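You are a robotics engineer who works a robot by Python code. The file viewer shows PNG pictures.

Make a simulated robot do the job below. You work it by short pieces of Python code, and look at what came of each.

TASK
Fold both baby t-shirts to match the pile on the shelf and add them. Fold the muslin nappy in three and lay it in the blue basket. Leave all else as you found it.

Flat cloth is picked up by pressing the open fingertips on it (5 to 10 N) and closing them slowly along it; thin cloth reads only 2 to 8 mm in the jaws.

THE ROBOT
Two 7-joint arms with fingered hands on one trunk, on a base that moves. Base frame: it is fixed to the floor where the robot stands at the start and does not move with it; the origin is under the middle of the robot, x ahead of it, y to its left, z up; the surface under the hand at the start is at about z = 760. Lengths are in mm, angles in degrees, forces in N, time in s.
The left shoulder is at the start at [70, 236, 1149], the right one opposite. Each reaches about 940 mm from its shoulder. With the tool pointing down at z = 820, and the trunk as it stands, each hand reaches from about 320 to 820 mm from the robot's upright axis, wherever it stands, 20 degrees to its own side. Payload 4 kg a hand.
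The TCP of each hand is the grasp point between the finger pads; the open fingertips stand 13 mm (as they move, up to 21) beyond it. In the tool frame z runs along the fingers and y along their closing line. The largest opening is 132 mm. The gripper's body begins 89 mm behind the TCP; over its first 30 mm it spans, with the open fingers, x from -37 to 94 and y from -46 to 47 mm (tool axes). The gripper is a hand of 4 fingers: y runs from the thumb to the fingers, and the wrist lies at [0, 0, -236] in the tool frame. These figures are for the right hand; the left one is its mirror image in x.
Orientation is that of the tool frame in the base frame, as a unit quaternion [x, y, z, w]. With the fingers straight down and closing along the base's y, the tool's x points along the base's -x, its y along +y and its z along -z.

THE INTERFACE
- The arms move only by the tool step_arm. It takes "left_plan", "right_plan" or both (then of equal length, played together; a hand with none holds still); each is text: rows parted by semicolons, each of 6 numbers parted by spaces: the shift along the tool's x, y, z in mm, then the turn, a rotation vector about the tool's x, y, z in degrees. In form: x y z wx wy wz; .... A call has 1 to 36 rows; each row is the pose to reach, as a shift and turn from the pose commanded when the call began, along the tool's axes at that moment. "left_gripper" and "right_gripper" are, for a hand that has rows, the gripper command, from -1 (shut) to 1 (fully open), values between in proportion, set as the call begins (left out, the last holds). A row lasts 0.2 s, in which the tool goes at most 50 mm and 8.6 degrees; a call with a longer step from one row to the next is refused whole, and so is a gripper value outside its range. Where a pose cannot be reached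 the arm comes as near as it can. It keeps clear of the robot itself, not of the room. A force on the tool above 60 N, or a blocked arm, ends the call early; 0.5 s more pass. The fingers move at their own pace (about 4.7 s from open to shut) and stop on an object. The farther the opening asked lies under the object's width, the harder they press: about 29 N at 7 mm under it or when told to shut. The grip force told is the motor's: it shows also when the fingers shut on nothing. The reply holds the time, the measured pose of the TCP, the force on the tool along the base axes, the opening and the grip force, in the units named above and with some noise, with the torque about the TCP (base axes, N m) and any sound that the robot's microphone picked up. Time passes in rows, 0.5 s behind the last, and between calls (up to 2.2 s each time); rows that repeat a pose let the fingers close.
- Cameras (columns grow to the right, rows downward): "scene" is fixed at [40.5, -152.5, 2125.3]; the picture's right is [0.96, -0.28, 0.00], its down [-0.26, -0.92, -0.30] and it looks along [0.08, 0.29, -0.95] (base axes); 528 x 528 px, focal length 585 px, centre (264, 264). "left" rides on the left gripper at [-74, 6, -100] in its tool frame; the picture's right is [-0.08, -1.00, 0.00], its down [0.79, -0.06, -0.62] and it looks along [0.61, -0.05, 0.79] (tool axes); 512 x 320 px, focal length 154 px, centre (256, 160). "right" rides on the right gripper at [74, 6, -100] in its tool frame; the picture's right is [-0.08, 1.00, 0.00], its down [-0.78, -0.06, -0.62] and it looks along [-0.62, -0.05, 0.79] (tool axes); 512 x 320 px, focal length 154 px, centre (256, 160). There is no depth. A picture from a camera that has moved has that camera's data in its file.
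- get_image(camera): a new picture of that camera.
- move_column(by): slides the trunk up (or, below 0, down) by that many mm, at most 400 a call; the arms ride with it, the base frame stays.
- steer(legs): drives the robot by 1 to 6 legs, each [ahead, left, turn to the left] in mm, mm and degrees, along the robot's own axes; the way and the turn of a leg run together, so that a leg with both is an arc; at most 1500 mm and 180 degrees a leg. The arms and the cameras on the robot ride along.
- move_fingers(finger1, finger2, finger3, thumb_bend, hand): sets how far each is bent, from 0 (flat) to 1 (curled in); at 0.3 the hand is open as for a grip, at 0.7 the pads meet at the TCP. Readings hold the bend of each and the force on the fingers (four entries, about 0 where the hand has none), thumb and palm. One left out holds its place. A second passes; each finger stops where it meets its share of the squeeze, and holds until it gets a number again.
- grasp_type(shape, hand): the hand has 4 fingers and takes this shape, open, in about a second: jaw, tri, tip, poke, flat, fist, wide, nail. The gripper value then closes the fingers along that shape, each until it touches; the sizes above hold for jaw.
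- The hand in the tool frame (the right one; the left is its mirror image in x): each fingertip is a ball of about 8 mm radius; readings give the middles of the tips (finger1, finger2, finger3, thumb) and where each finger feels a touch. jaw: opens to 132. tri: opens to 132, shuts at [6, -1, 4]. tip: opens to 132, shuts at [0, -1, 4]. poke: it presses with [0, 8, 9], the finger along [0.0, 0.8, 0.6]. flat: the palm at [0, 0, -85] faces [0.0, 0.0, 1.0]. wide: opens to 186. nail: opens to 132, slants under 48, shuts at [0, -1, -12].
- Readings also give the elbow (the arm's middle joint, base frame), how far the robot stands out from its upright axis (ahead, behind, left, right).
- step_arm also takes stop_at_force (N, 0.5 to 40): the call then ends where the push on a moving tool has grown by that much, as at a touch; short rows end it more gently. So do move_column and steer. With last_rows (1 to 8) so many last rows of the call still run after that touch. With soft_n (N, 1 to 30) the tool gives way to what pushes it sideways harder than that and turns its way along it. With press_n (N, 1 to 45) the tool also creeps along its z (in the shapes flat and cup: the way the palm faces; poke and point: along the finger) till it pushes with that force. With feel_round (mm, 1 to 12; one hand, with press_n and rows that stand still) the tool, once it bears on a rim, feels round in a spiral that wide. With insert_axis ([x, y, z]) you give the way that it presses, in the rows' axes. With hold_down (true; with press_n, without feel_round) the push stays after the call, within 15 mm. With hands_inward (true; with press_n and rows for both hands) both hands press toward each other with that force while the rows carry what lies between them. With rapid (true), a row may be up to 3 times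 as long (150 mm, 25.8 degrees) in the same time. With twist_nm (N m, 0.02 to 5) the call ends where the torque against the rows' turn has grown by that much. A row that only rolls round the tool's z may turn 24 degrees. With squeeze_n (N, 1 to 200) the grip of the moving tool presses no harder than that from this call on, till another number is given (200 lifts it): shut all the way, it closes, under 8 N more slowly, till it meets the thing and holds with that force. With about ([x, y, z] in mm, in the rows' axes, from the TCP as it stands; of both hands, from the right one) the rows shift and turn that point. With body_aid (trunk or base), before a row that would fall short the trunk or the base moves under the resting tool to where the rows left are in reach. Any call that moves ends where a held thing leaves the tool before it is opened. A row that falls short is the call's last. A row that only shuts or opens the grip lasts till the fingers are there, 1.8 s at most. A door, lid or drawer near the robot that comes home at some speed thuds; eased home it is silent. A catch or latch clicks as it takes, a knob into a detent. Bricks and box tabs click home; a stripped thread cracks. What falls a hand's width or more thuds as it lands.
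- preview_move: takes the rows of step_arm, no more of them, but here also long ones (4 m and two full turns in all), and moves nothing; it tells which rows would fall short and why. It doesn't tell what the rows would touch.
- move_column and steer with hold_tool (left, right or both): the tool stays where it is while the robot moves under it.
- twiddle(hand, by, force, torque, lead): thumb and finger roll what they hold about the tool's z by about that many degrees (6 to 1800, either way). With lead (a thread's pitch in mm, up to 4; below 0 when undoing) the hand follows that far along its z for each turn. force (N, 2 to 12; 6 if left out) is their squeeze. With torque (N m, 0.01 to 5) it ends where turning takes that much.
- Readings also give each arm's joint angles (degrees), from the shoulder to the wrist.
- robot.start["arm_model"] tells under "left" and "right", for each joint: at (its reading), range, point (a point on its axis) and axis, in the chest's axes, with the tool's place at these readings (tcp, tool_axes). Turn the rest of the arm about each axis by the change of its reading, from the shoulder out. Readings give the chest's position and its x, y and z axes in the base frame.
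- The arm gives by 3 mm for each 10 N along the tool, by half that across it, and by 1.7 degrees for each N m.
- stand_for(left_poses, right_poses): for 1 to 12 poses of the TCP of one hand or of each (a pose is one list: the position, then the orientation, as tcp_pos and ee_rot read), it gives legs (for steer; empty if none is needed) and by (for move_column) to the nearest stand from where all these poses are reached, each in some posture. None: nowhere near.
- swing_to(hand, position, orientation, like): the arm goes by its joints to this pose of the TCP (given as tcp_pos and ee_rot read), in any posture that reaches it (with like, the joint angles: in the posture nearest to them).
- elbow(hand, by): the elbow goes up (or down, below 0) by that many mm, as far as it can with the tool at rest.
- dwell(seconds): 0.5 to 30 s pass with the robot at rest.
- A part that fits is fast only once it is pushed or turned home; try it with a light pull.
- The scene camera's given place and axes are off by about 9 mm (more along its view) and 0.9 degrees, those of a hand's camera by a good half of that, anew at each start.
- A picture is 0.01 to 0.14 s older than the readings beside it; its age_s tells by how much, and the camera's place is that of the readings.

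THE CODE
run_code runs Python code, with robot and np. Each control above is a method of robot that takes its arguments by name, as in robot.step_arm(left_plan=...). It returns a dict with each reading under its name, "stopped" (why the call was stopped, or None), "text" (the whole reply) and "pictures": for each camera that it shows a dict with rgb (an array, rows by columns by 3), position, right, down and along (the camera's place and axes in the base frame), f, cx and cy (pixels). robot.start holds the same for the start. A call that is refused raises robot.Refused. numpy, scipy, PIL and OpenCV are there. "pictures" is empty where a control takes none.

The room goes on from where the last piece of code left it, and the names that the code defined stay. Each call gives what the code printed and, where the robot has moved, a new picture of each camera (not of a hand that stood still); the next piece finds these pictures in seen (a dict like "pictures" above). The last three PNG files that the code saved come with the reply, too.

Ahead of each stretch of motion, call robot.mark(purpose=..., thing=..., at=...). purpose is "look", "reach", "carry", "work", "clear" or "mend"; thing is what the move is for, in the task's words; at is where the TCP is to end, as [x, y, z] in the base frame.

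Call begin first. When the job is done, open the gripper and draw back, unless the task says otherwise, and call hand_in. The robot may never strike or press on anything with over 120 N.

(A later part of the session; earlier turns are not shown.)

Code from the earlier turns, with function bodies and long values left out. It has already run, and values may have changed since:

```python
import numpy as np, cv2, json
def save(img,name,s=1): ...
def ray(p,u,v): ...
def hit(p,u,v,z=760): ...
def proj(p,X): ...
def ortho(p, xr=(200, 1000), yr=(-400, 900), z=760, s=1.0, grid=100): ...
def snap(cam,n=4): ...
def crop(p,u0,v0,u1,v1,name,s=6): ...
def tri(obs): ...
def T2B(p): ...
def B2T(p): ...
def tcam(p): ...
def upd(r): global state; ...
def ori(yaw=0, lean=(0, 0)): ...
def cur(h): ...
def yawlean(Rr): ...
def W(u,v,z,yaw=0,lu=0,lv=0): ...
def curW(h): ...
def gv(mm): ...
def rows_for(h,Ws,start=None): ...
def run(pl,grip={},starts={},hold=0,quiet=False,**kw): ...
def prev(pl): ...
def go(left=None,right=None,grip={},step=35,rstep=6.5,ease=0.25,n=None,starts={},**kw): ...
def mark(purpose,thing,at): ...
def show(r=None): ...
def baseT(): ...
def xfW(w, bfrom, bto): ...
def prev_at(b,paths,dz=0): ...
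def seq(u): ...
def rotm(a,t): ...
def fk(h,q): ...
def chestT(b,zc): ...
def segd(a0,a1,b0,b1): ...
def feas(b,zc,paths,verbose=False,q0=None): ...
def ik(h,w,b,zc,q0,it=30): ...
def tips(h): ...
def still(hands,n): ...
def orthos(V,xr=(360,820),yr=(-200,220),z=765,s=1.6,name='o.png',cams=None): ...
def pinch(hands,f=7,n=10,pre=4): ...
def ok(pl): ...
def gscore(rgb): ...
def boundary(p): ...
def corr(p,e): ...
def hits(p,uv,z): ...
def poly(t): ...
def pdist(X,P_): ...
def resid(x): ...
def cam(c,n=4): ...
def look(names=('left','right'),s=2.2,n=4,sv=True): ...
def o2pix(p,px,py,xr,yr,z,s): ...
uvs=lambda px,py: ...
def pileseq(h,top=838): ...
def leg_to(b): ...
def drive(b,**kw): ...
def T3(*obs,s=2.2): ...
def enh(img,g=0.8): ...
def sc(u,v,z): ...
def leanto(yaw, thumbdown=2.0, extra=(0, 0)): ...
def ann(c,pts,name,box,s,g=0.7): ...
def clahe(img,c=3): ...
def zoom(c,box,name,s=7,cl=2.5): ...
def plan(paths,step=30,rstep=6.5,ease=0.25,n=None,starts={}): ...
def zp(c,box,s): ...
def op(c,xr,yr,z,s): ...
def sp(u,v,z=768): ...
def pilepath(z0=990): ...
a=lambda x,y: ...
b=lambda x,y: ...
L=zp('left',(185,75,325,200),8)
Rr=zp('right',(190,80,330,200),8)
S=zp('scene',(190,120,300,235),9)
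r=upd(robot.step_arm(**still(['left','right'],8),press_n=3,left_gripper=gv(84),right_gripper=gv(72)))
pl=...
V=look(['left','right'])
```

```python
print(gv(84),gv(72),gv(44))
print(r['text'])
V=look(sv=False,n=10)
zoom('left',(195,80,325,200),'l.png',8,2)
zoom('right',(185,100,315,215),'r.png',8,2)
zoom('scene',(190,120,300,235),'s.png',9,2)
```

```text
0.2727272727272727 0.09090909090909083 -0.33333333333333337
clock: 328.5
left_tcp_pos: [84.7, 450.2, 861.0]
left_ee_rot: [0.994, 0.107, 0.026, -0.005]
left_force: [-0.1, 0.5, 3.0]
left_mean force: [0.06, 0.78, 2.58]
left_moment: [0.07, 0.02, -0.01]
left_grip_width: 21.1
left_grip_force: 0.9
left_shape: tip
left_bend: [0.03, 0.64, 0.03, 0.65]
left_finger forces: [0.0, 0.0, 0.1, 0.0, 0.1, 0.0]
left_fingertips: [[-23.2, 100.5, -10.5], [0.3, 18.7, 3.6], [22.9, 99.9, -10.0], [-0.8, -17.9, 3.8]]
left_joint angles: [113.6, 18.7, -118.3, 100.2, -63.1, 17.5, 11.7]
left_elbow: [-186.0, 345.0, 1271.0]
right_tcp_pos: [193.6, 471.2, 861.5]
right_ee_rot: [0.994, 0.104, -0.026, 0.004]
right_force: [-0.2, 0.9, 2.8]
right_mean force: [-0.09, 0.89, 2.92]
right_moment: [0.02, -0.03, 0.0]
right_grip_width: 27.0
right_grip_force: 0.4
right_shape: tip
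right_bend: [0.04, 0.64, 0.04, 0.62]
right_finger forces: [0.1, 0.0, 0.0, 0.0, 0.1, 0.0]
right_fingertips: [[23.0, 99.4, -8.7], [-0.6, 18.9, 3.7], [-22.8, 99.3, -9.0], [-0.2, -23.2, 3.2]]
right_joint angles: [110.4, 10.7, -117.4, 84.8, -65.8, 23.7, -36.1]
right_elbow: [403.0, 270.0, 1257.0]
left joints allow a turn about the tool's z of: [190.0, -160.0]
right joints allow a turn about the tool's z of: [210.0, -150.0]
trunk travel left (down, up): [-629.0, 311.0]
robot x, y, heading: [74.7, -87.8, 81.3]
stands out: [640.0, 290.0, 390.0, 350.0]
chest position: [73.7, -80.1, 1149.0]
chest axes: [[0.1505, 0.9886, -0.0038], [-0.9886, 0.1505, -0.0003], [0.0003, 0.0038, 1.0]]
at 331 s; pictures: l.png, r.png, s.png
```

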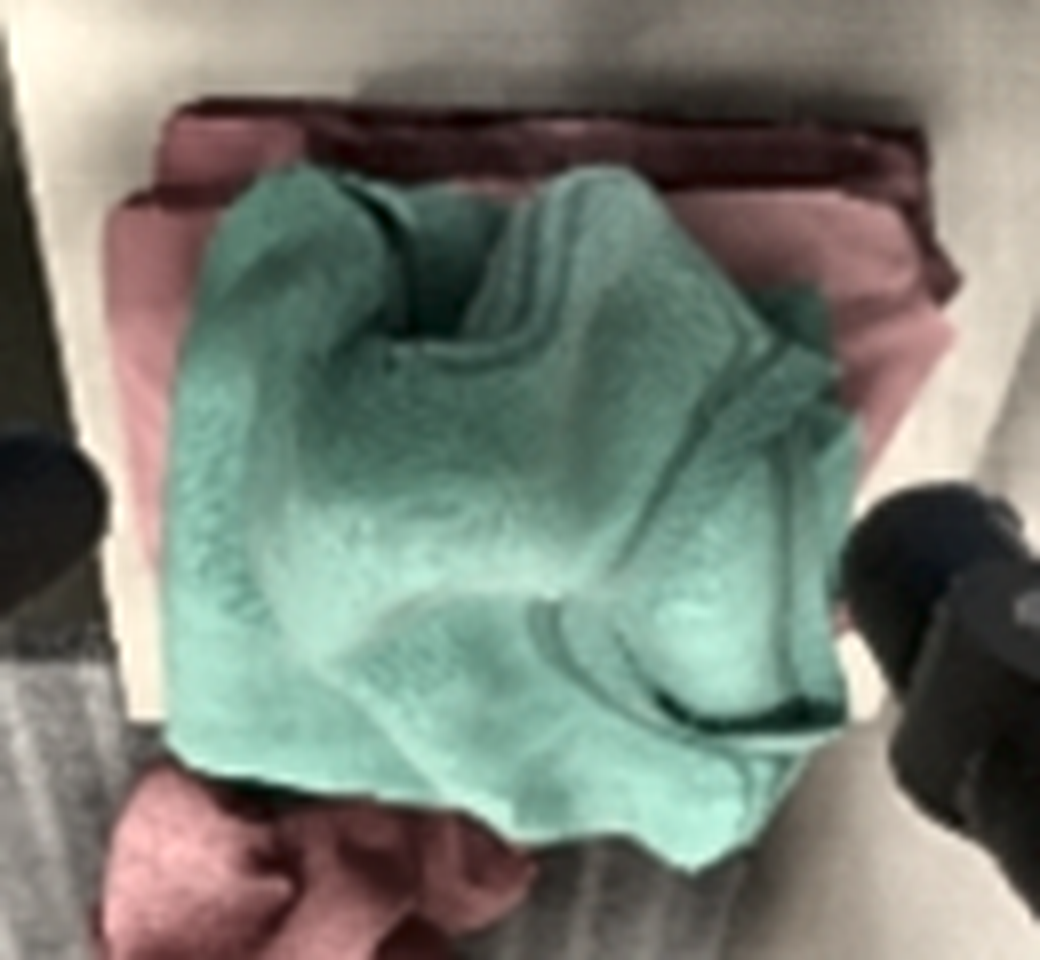

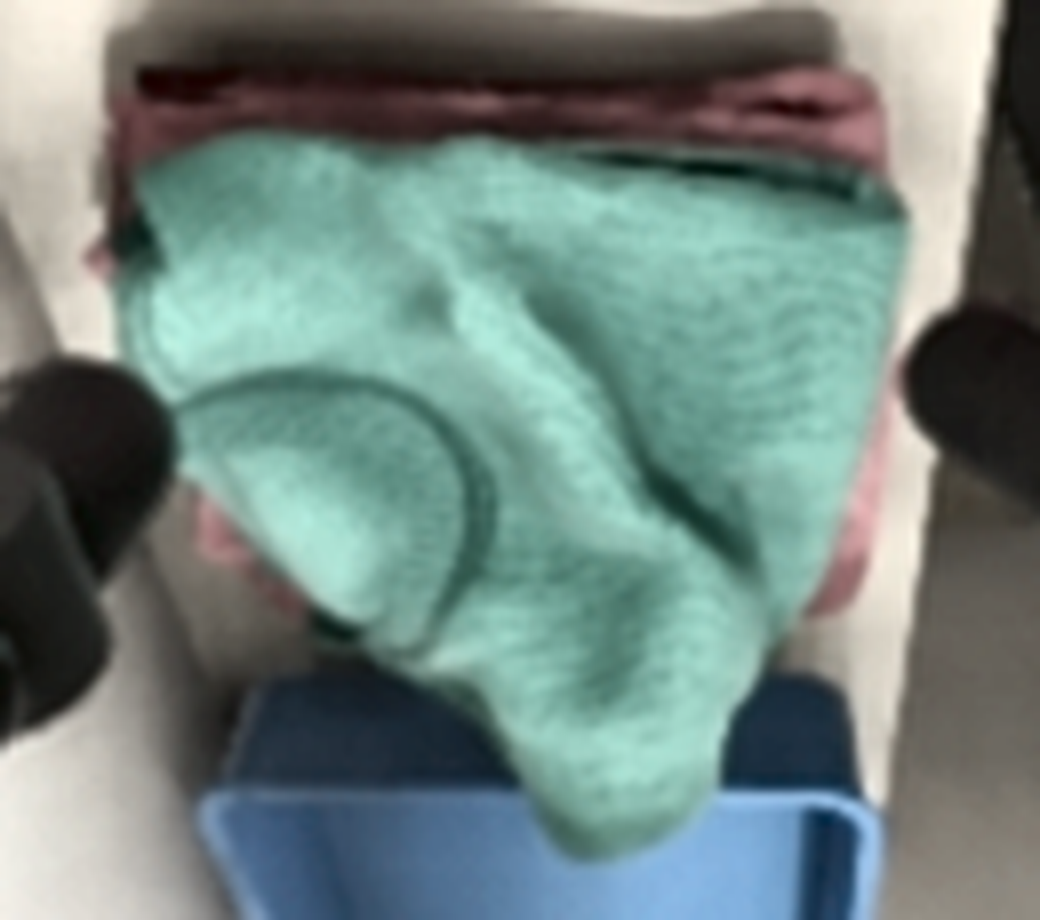

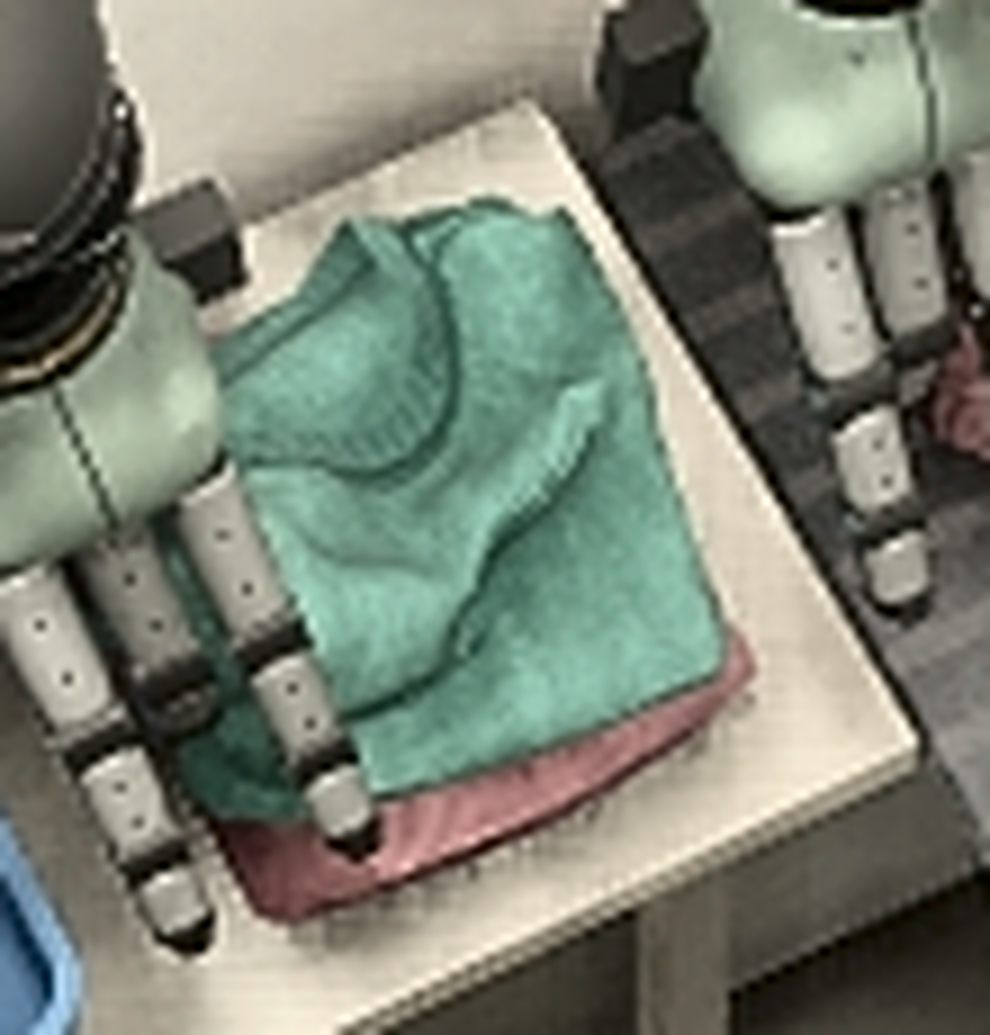

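```python
show()
L=zp('left',(195,80,325,200),8); Rr=zp('right',(185,100,315,215),8); S=zp('scene',(190,120,300,235),9)
print('left fold corner',tri([L(290,170),S(235,818)]))
print('neck low',tri([L(535,610),Rr(485,510),S(370,480)]))
print('collar left junction',tri([L(745,335),Rr(400,660)]))
print('ridge top',[(z,hit(*Rr(610,860),z).round()) for z in (880,895,910)],[(z,hit(*L(470,400),z).round()) for z in (880,895,910)])
print('shoulder corner',[(z,hit(*L(630,180),z).round()) for z in (850,865,880)])
print('right fold corner',tri([L(168,745),Rr(905,215),S(722,655)]))
print('right shoulder',tri([L(695,868),Rr(140,185),S(562,212)]))
for c in ('left','right'): print(np.round(V[c]['position']))
print(tips('left').round())
```

```text
t 330.5 stopped None base [74.7, -87.8, 81.3]
  left [151.  414.5 964.3 179.8  -3.9  -4.1] F [-0.  -0.5 -0.4] w 58.9 gf 0.1 elb [-155.  350. 1329.] j [ 126.   25. -113.  108.  -70.   23.   13.]
  right [334.6 405.2 964.2 180.    4.   -3.9] F [-0.1  0.2 -0.2] w 71.2 gf 0.0 elb [ 493.  125. 1310.] j [ 121.   21. -114.   92.  -71.   28.  -40.]
["left joints allow a turn about the tool's z of: [200.0, -160.0]", "right joints allow a turn about the tool's z of: [210.0, -150.0]"]
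left fold corner (array([163.8, 387.1, 835.1]), [0.1, 0.1])
neck low (array([234.2, 435.9, 874.5]), [0.9, 3.1, 4.0])
collar left junction (array([176.5, 465. , 866. ]), [2.2, 2.2])
ridge top [(880, array([109., 415., 880.])), (895, array([135., 413., 895.])), (910, array([162., 410., 910.]))] [(880, array([183., 419., 880.])), (895, array([174., 417., 895.])), (910, array([164., 416., 910.]))]
shoulder corner [(850, array([157., 446., 850.])), (865, array([151., 443., 865.])), (880, array([145., 440., 880.]))]
right fold corner (array([293.3, 355.2, 860.2]), [2.1, 2.2, 2.8])
right shoulder (array([314.3, 482. , 878.1]), [0.2, 2.7, 2.8])
[  73.  403. 1058.]
[ 411.  390. 1052.]
[[127. 311. 969.]
 [152. 377. 955.]
 [173. 314. 967.]
 [152. 454. 963.]]
at 331 s; pictures: none, as the robot has not moved
```

```python
pl=plan({'left':[W(168,418,940,180,-3,-2),W(172,418,900,180,-3,0),W(173,418,863,180,-3,0)],'right':[W(300,418,940,180,3,-2),W(289,422,900,180,3,0),W(288,423,862,180,3,0)]},step=11)
if ok(pl):
    mark('mend','smooth the green t-shirt on the pile',(173,418,863))
    run(pl,grip={'left':42,'right':60})
    V=look(['left','right'])
```

```text
t 334.5 stopped None base [74.7, -87.8, 81.3]
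  left [172.6 417.8 863.2 180.2  -2.8   0.1] F [ 0.1 -0.4  0.4] w 41.6 gf 0.1 elb [-113.  376. 1272.] j [ 114.   20. -118.  101.  -64.   18.   12.]
  right [287.7 422.5 862.5 179.7   3.    0. ] F [ 0.4 -0.1  2.8] w 60.6 gf 0.0 elb [ 449.  180. 1255.] j [ 110.   10. -117.   84.  -66.   24.  -36.]
["left joints allow a turn about the tool's z of: [190.0, -160.0]", "right joints allow a turn about the tool's z of: [210.0, -150.0]"]
at 334 s; pictures: scene, right, left, left.png, right.png
```

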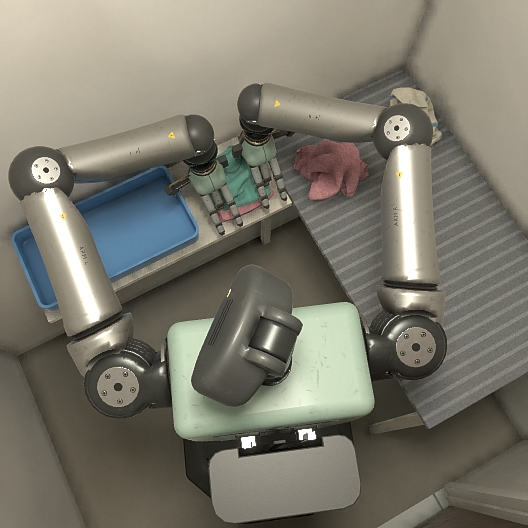

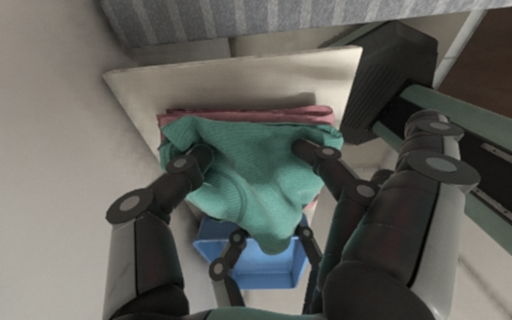

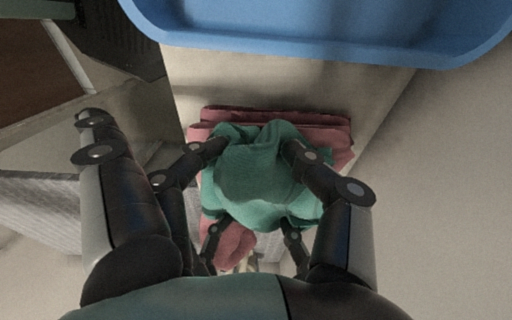

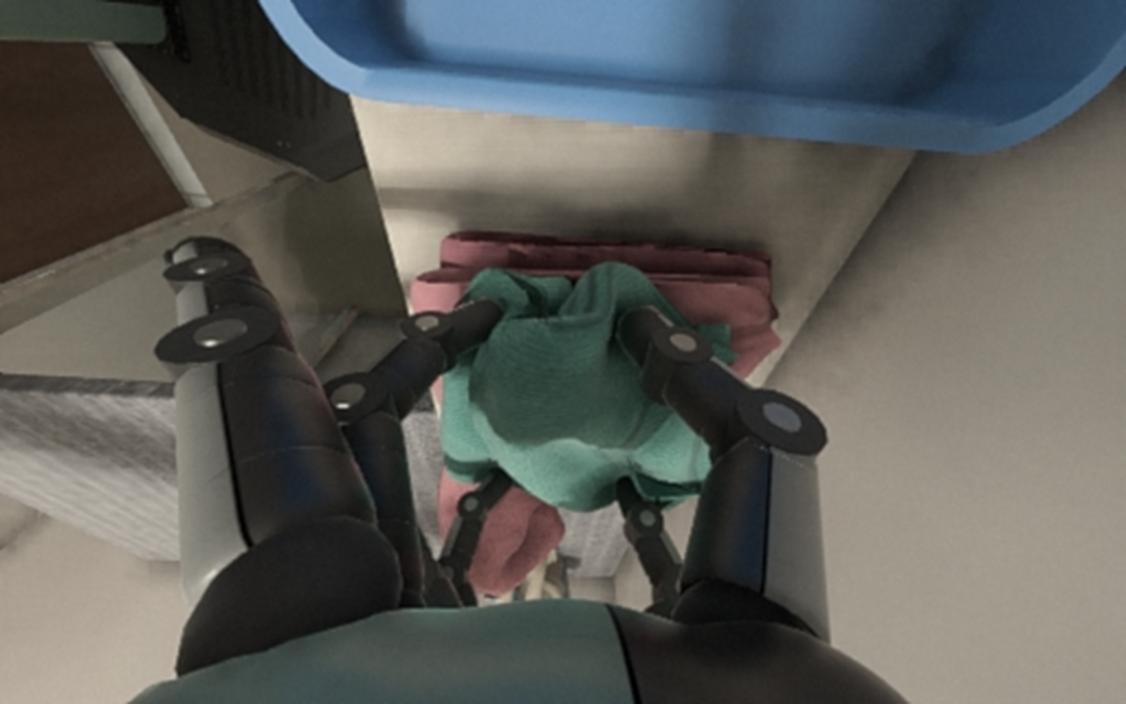

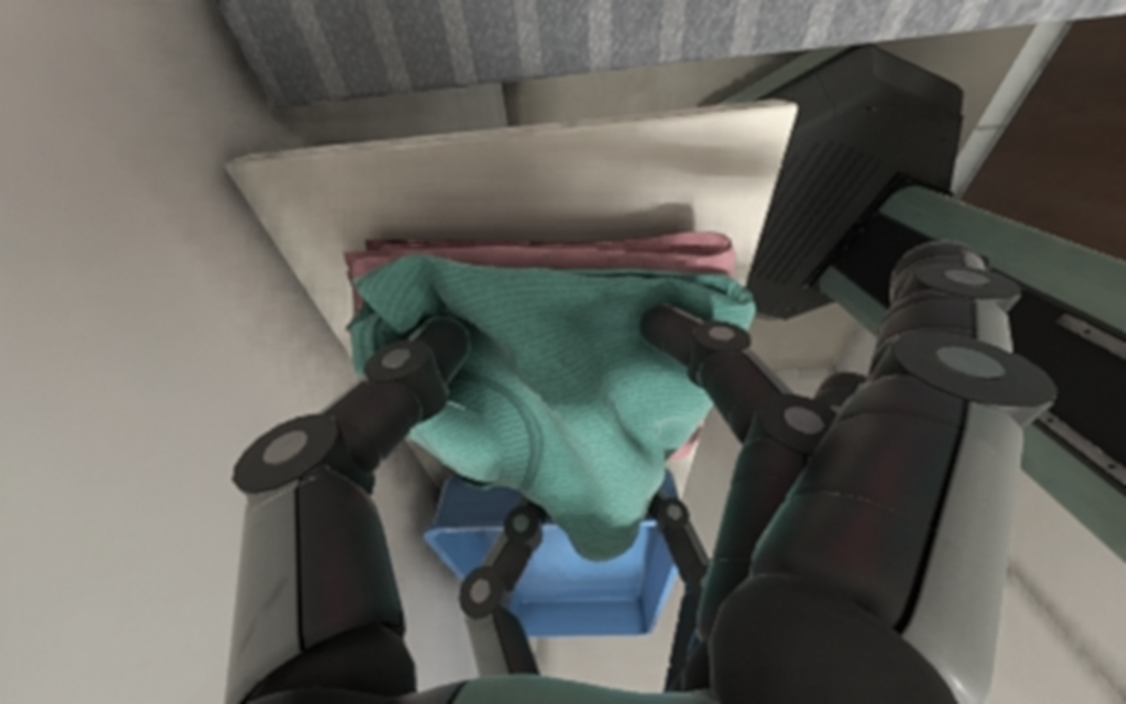

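```python
pl=plan({'left':[W(173,418,858,180,-3,0)],'right':[curW('right')]},n=2)
run(pl,quiet=True); show()
r=upd(robot.step_arm(**still(['left','right'],4),left_gripper=gv(70),right_gripper=gv(80))); show(r)
V=look(['left','right'])
```

```text
t 335.4 stopped None base [74.7, -87.8, 81.3]
  left [172.4 417.6 858.7 179.9  -3.2   0.2] F [ 0.4 -0.5  3.8] w 41.9 gf 0.2 elb [-115.  378. 1269.] j [ 113.   20. -118.  102.  -63.   17.   12.]
  right [287.6 422.6 862.9 179.7   3.   -0.1] F [ 0.3 -0.1  3.3] w 59.8 gf 0.1 elb [ 449.  180. 1256.] j [ 110.   10. -117.   84.  -66.   24.  -36.]
["left joints allow a turn about the tool's z of: [190.0, -160.0]", "right joints allow a turn about the tool's z of: [210.0, -150.0]"]
t 337.6 stopped None base [74.7, -87.8, 81.3]
  left [172.4 417.8 859.1 179.9  -3.2   0.1] F [0.7 0.1 0.6] w 39.8 gf 1.6 elb [-115.  378. 1270.] j [ 114.   20. -118.  102.  -63.   17.   12.]
  right [287.9 422.8 862.  179.7   3.    0. ] F [0.5 0.7 1.5] w 43.4 gf 4.7 elb [ 449.  180. 1255.] j [ 110.   10. -117.   84.  -66.   24.  -36.]
["left joints allow a turn about the tool's z of: [190.0, -160.0]", "right joints allow a turn about the tool's z of: [210.0, -150.0]"]
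at 338 s; pictures: scene, right, left, left.png, right.png
```

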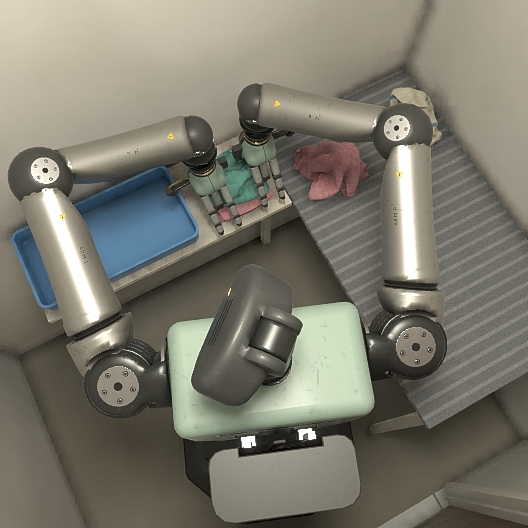

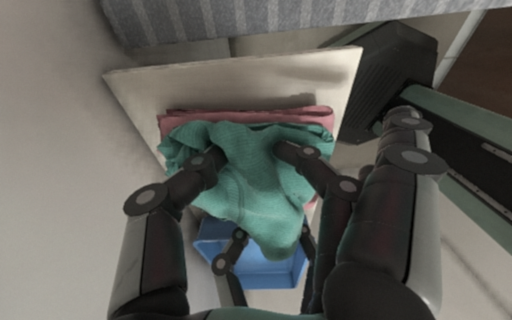

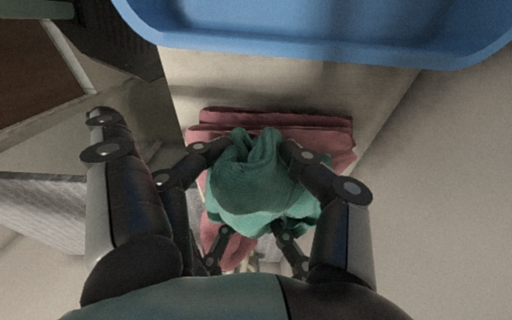

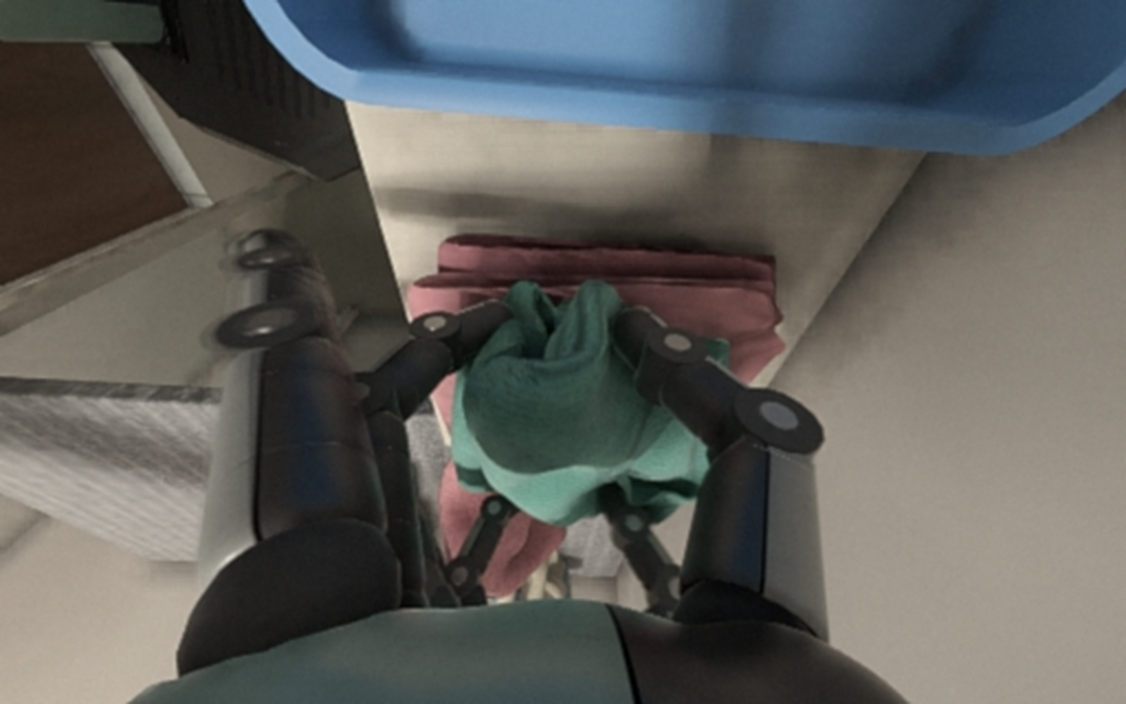

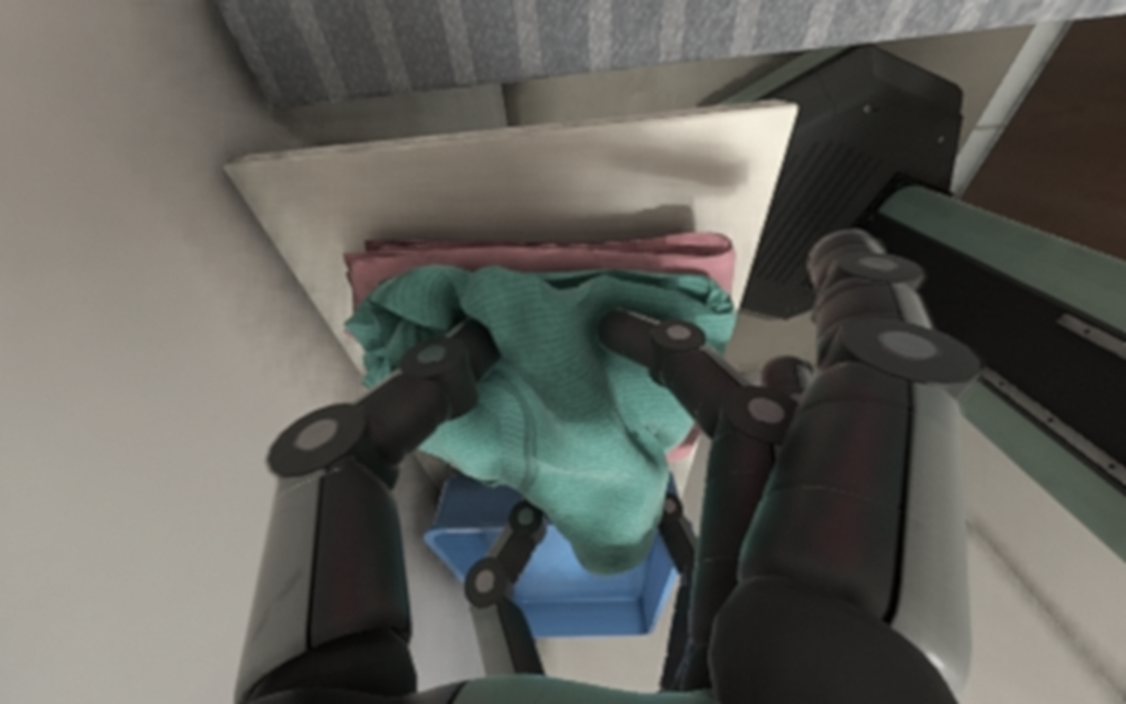

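```python
r=upd(robot.dwell(seconds=0.5)); show(r)
print(r['left_bend'],r['right_bend'],r['left_finger forces'],r['right_finger forces'])
V=look(['left','right'])
```

```text
t 341.2 stopped None base [74.7, -87.8, 81.3]
  left [172.4 417.7 859.2 179.9  -3.2   0.2] F [1.  0.3 1. ] w 36.3 gf 1.0 elb [-115.  378. 1270.] j [ 114.   20. -118.  102.  -63.   17.   12.]
  right [287.9 422.8 862.4 179.7   3.    0. ] F [0.4 1.2 2.2] w 34.4 gf 0.4 elb [ 449.  180. 1255.] j [ 110.   10. -117.   84.  -66.   24.  -36.]
[0.03, 0.6, 0.03, 0.59] [0.04, 0.61, 0.03, 0.6] [0.1, 0.0, 0.0, 0.1, 0.0, 0.0] [0.0, 0.0, 0.1, 0.0, 0.0, 0.0]
at 342 s; pictures: scene, left.png, right.png
```

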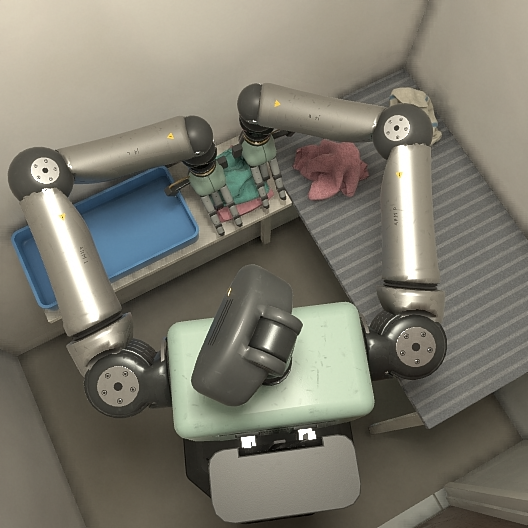

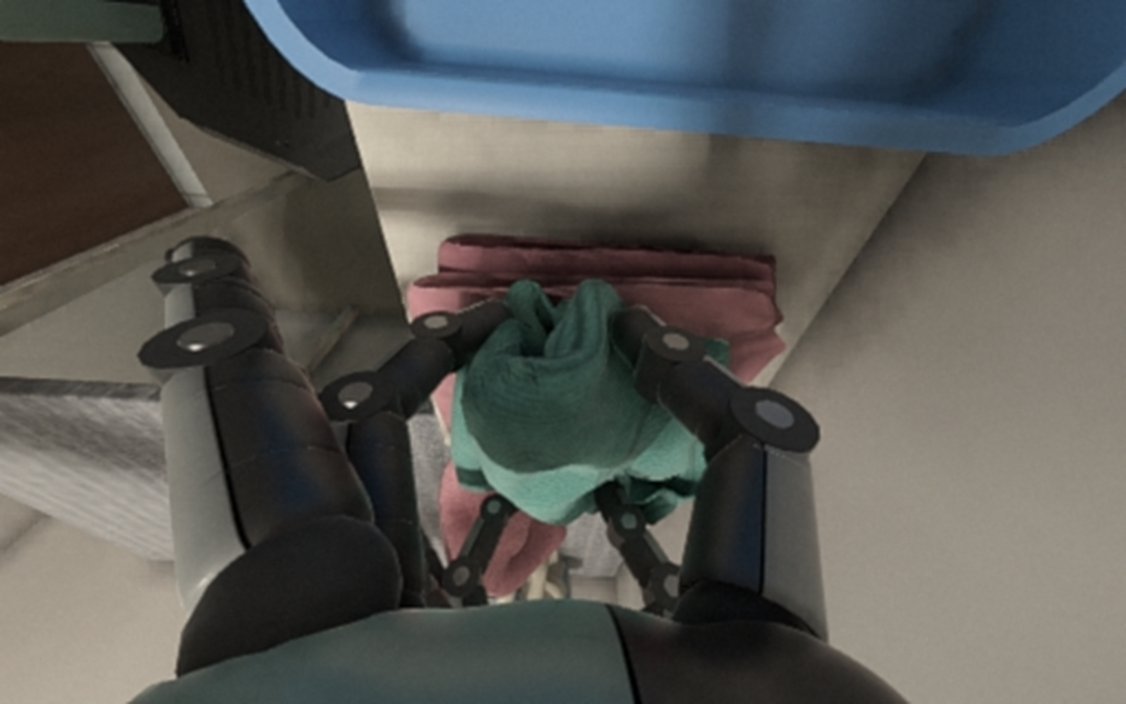

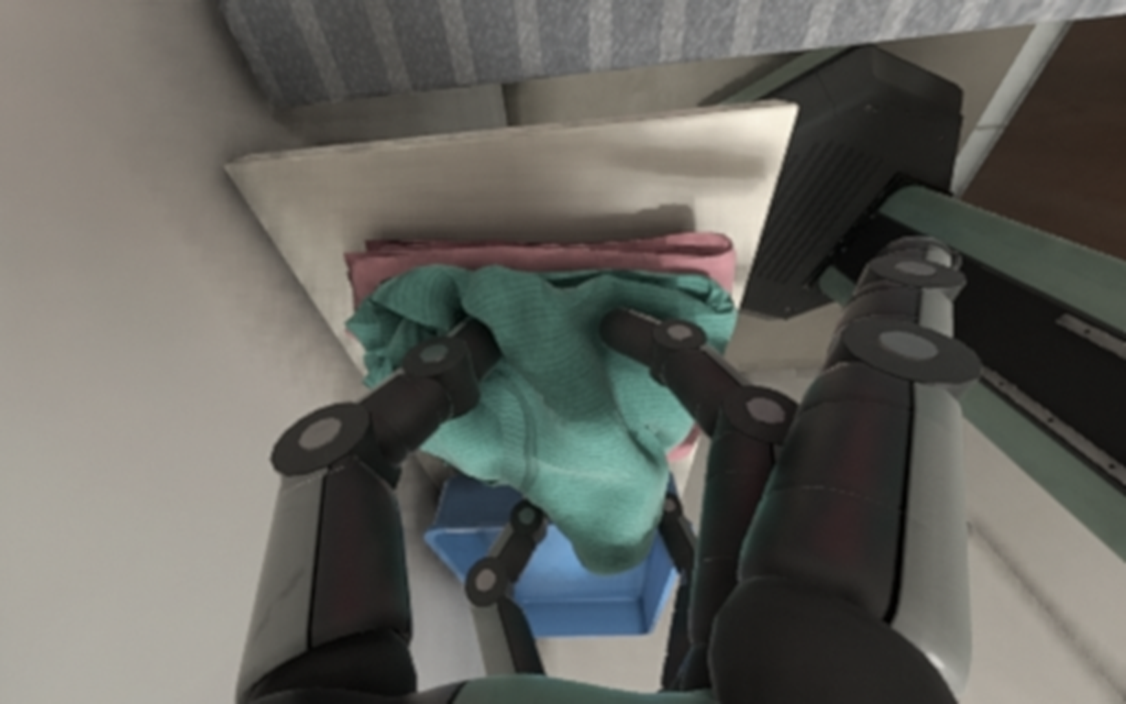

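```python
pl=plan({'left':[W(172,418,900,180,-3,0),W(165,410,945,180,-4,-3)],'right':[W(288,422,900,180,3,0),W(300,405,945,180,4,-3)]},step=15)
mark('mend','smooth the green t-shirt on the pile',(300,405,945))
run(pl)
V=look(sv=False,n=8)
zoom('left',(185,80,335,210),'l.png',7,2)
zoom('right',(185,80,335,215),'r.png',7,2)
zoom('scene',(190,120,300,235),'s.png',9,2)
```

```text
t 344.4 stopped None base [74.7, -87.8, 81.3]
  left [165.7 409.6 943.4 180.2  -4.1  -3. ] F [-0.  -0.2 -0.7] w 68.3 gf 0.0 elb [-140.  359. 1314.] j [ 122.   23. -112.  107.  -69.   21.   14.]
  right [300.4 404.7 944.8 180.3   3.8  -2.9] F [ 0.1 -0.1 -0.2] w 80.3 gf 0.0 elb [ 477.  142. 1300.] j [ 118.   17. -112.   92.  -70.   26.  -36.]
["left joints allow a turn about the tool's z of: [200.0, -160.0]", "right joints allow a turn about the tool's z of: [210.0, -150.0]"]
at 344 s; pictures: scene, right, left, l.png, r.png, s.png
```

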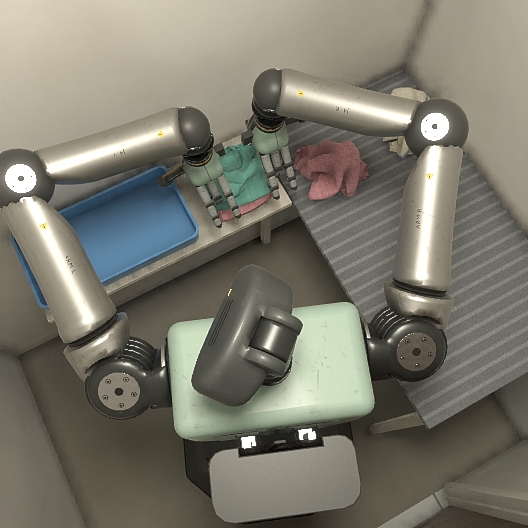

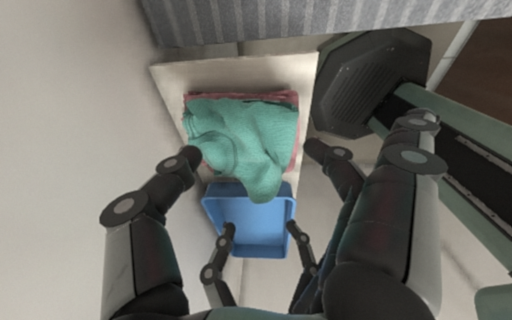

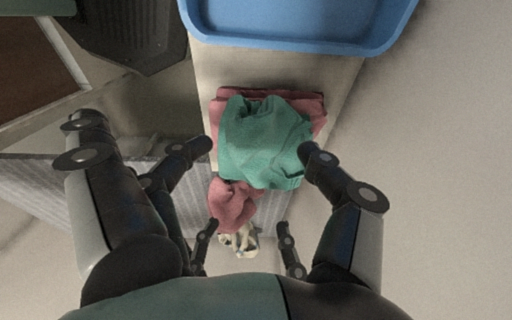

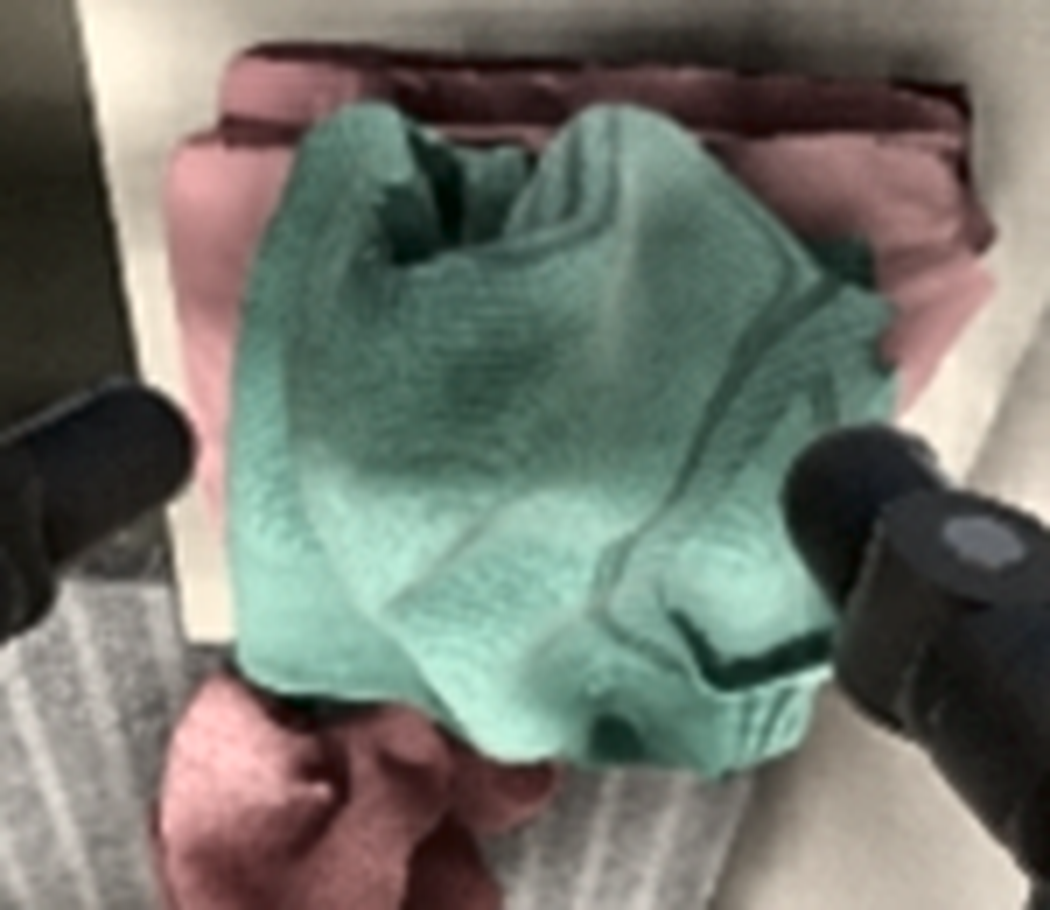

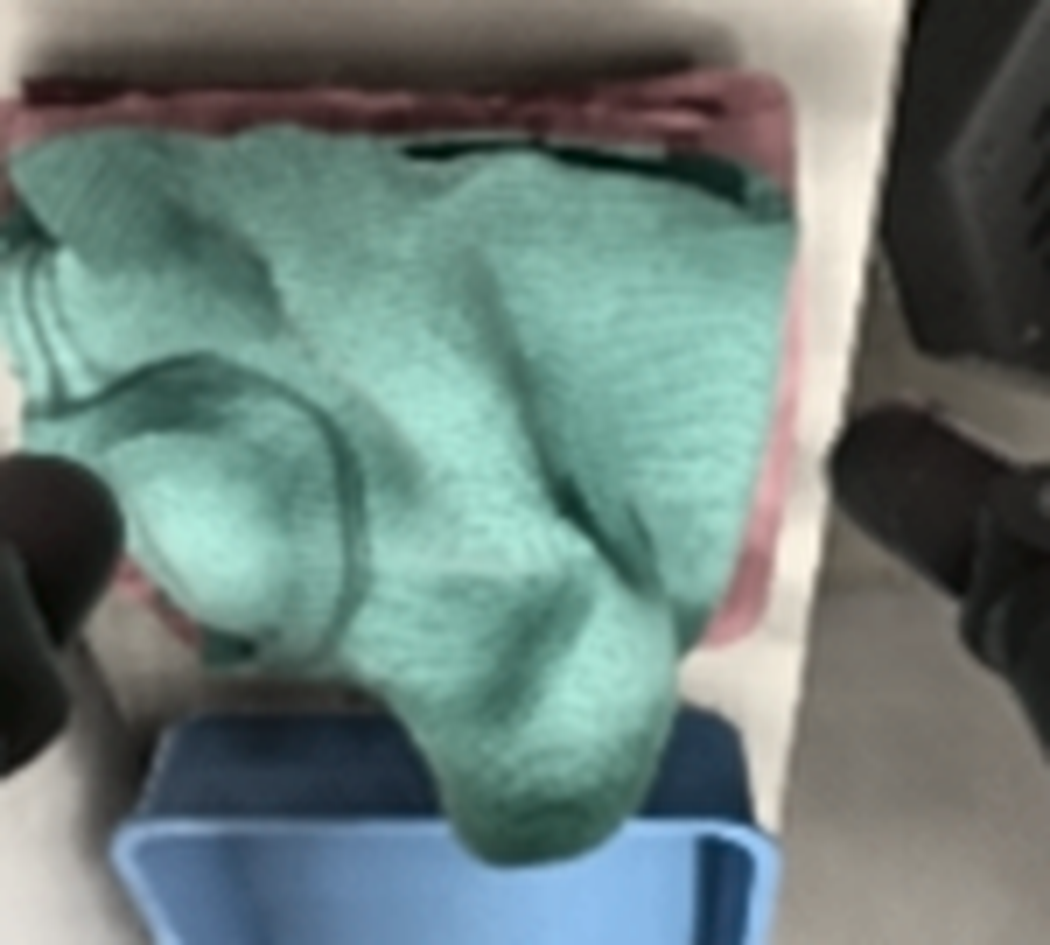

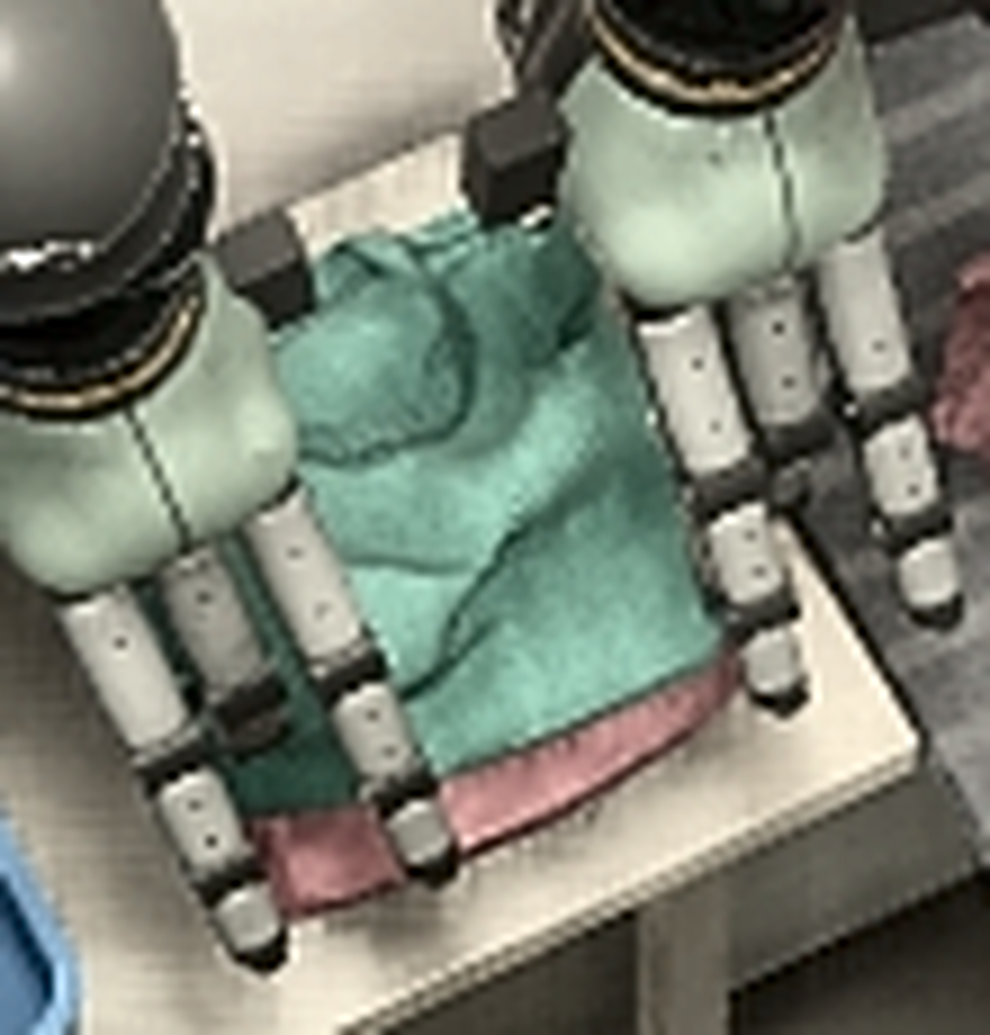

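```python
def tipW(which,p,w,yaw,lu,lv):
    loc=np.array([0,w/2+8,5.]) if which=='finger' else np.array([0,-(w/2+8),4.5])
    return W(*(np.array(p,float)-ori(yaw,(lu,lv)).apply(loc)),yaw,lu,lv)
wd=100
Pl=[tipW('finger',p,wd,180,-3,-18) for p in [(178,389,915),(178,389,856)]]
Pr=[tipW('finger',p,wd,180,3,-18) for p in [(283,381,915),(283,381,856)]]
print(Pl,Pr)
pl=plan({'left':Pl,'right':Pr},step=14)
if ok(pl):
    run(pl,grip={'left':wd,'right':wd})
    print(tips('left').round(),tips('right').round())
    V=look(['left','right'])
```

```text
[array([177.3, 442.6, 937.7, 180. ,  -3. , -18. ]), array([177.3, 442.6, 878.7, 180. ,  -3. , -18. ])] [array([283.7, 434.6, 937.7, 180. ,   3. , -18. ]), array([283.7, 434.6, 878.7, 180. ,   3. , -18. ])]
t 346.6 stopped None base [74.7, -87.8, 81.3]
  left [177.5 442.8 880.9 179.7  -3.  -18. ] F [-0.3 -0.6  2.7] w 97.3 gf 0.1 elb [ -96.  365. 1297.] j [ 118.   16. -119.  109.  -66.    1.   21.]
  right [283.8 434.3 879.5 180.    3.1 -17.9] F [-0.2  0.5  2.2] w 99.4 gf 0.0 elb [ 496.  149. 1262.] j [ 112.   20. -114.  102.  -58.    2.  -28.]
["left joints allow a turn about the tool's z of: [200.0, -150.0]", "right joints allow a turn about the tool's z of: [210.0, -160.0]"]
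[[154. 341. 859.]
 [178. 390. 859.]
 [200. 340. 863.]
 [177. 500. 896.]] [[307. 336. 857.]
 [283. 382. 857.]
 [261. 332. 860.]
 [284. 493. 894.]]
at 347 s; pictures: scene, right, left, left.png, right.png
```

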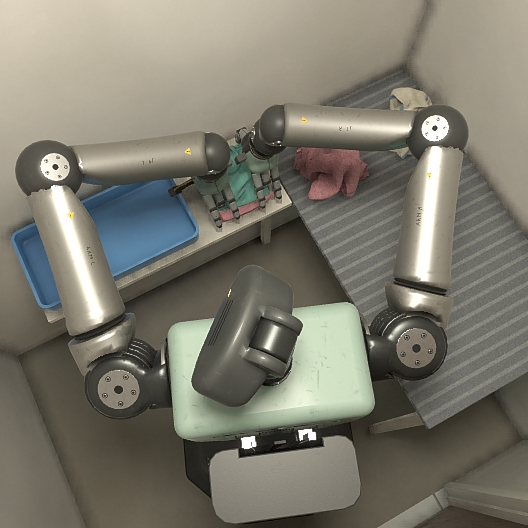

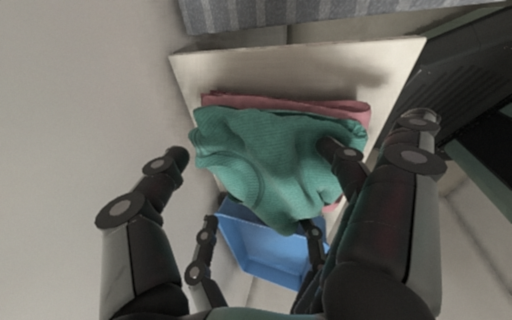

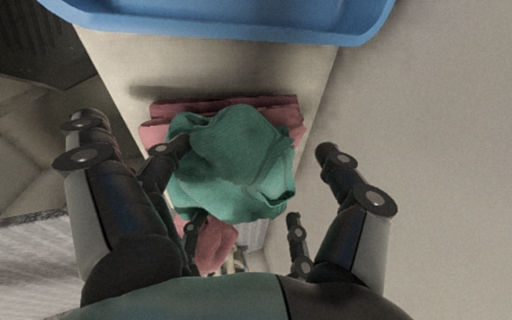

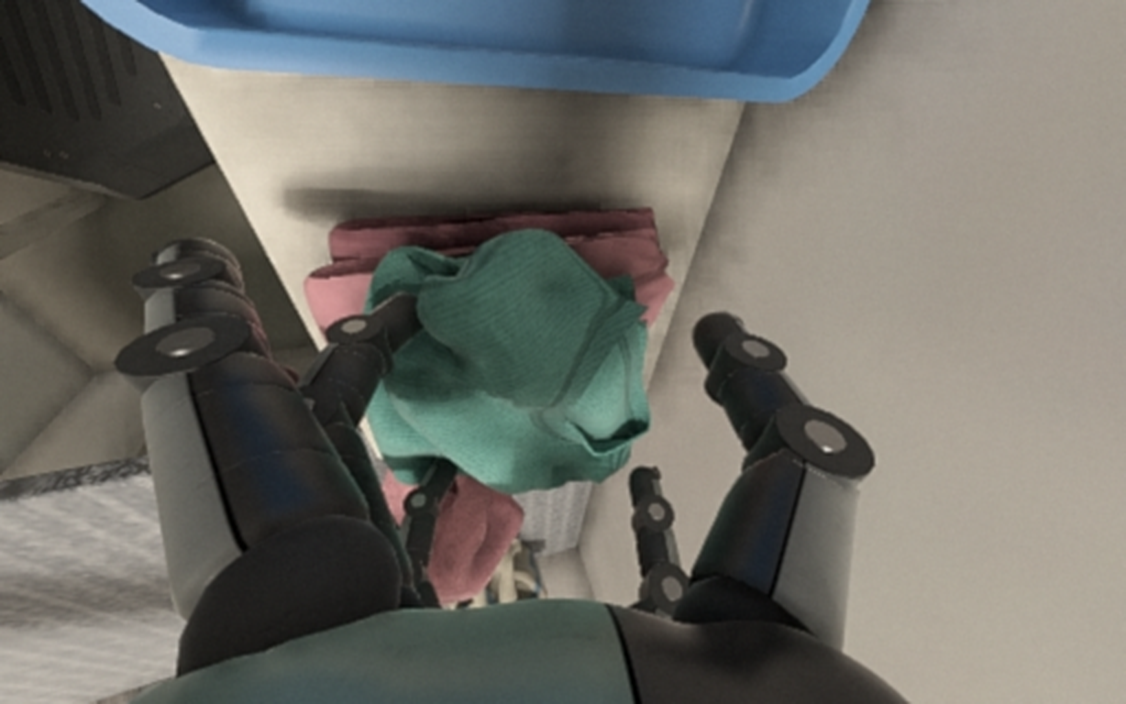

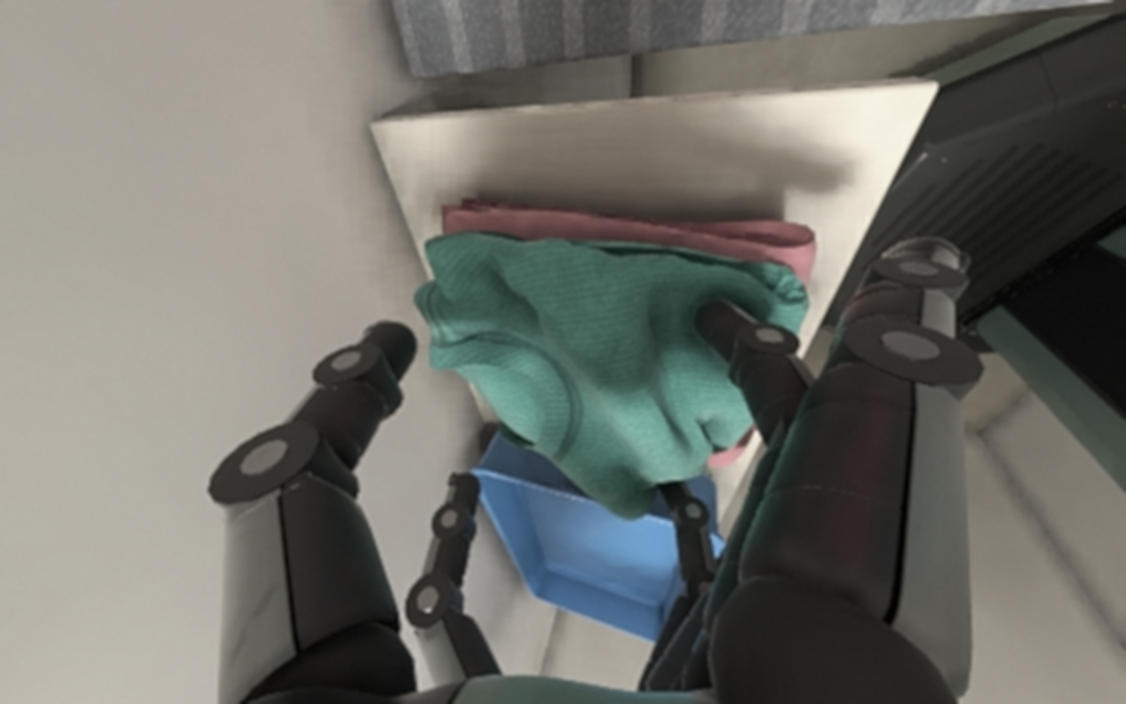

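```python
a=curW('left'); b=curW('right')
pl=plan({'left':[a+W(-2,-25,-1)],'right':[b+W(2,-13,-0.5)]},n=7)
run(pl)
V=look(['left','right'])
zoom('scene',(190,120,300,235),'s.png',9,2)
```

```text
t 348.4 stopped None base [74.7, -87.8, 81.3]
  left [175.3 418.5 878.1 179.7  -2.8 -18.2] F [-0.2 -0.1 -0.9] w 101.0 gf 0.0 elb [ -92.  363. 1298.] j [ 118.   15. -118.  113.  -67.   -1.   25.]
  right [285.4 422.3 878.9 180.    3.1 -17.9] F [-0.2  1.7  2.7] w 100.2 gf 0.2 elb [ 503.  143. 1263.] j [ 112.   21. -114.  104.  -59.    1.  -27.]
["left joints allow a turn about the tool's z of: [210.0, -150.0]", "right joints allow a turn about the tool's z of: [200.0, -160.0]"]
at 348 s; pictures: scene, right, left, left.png, right.png, s.png
```

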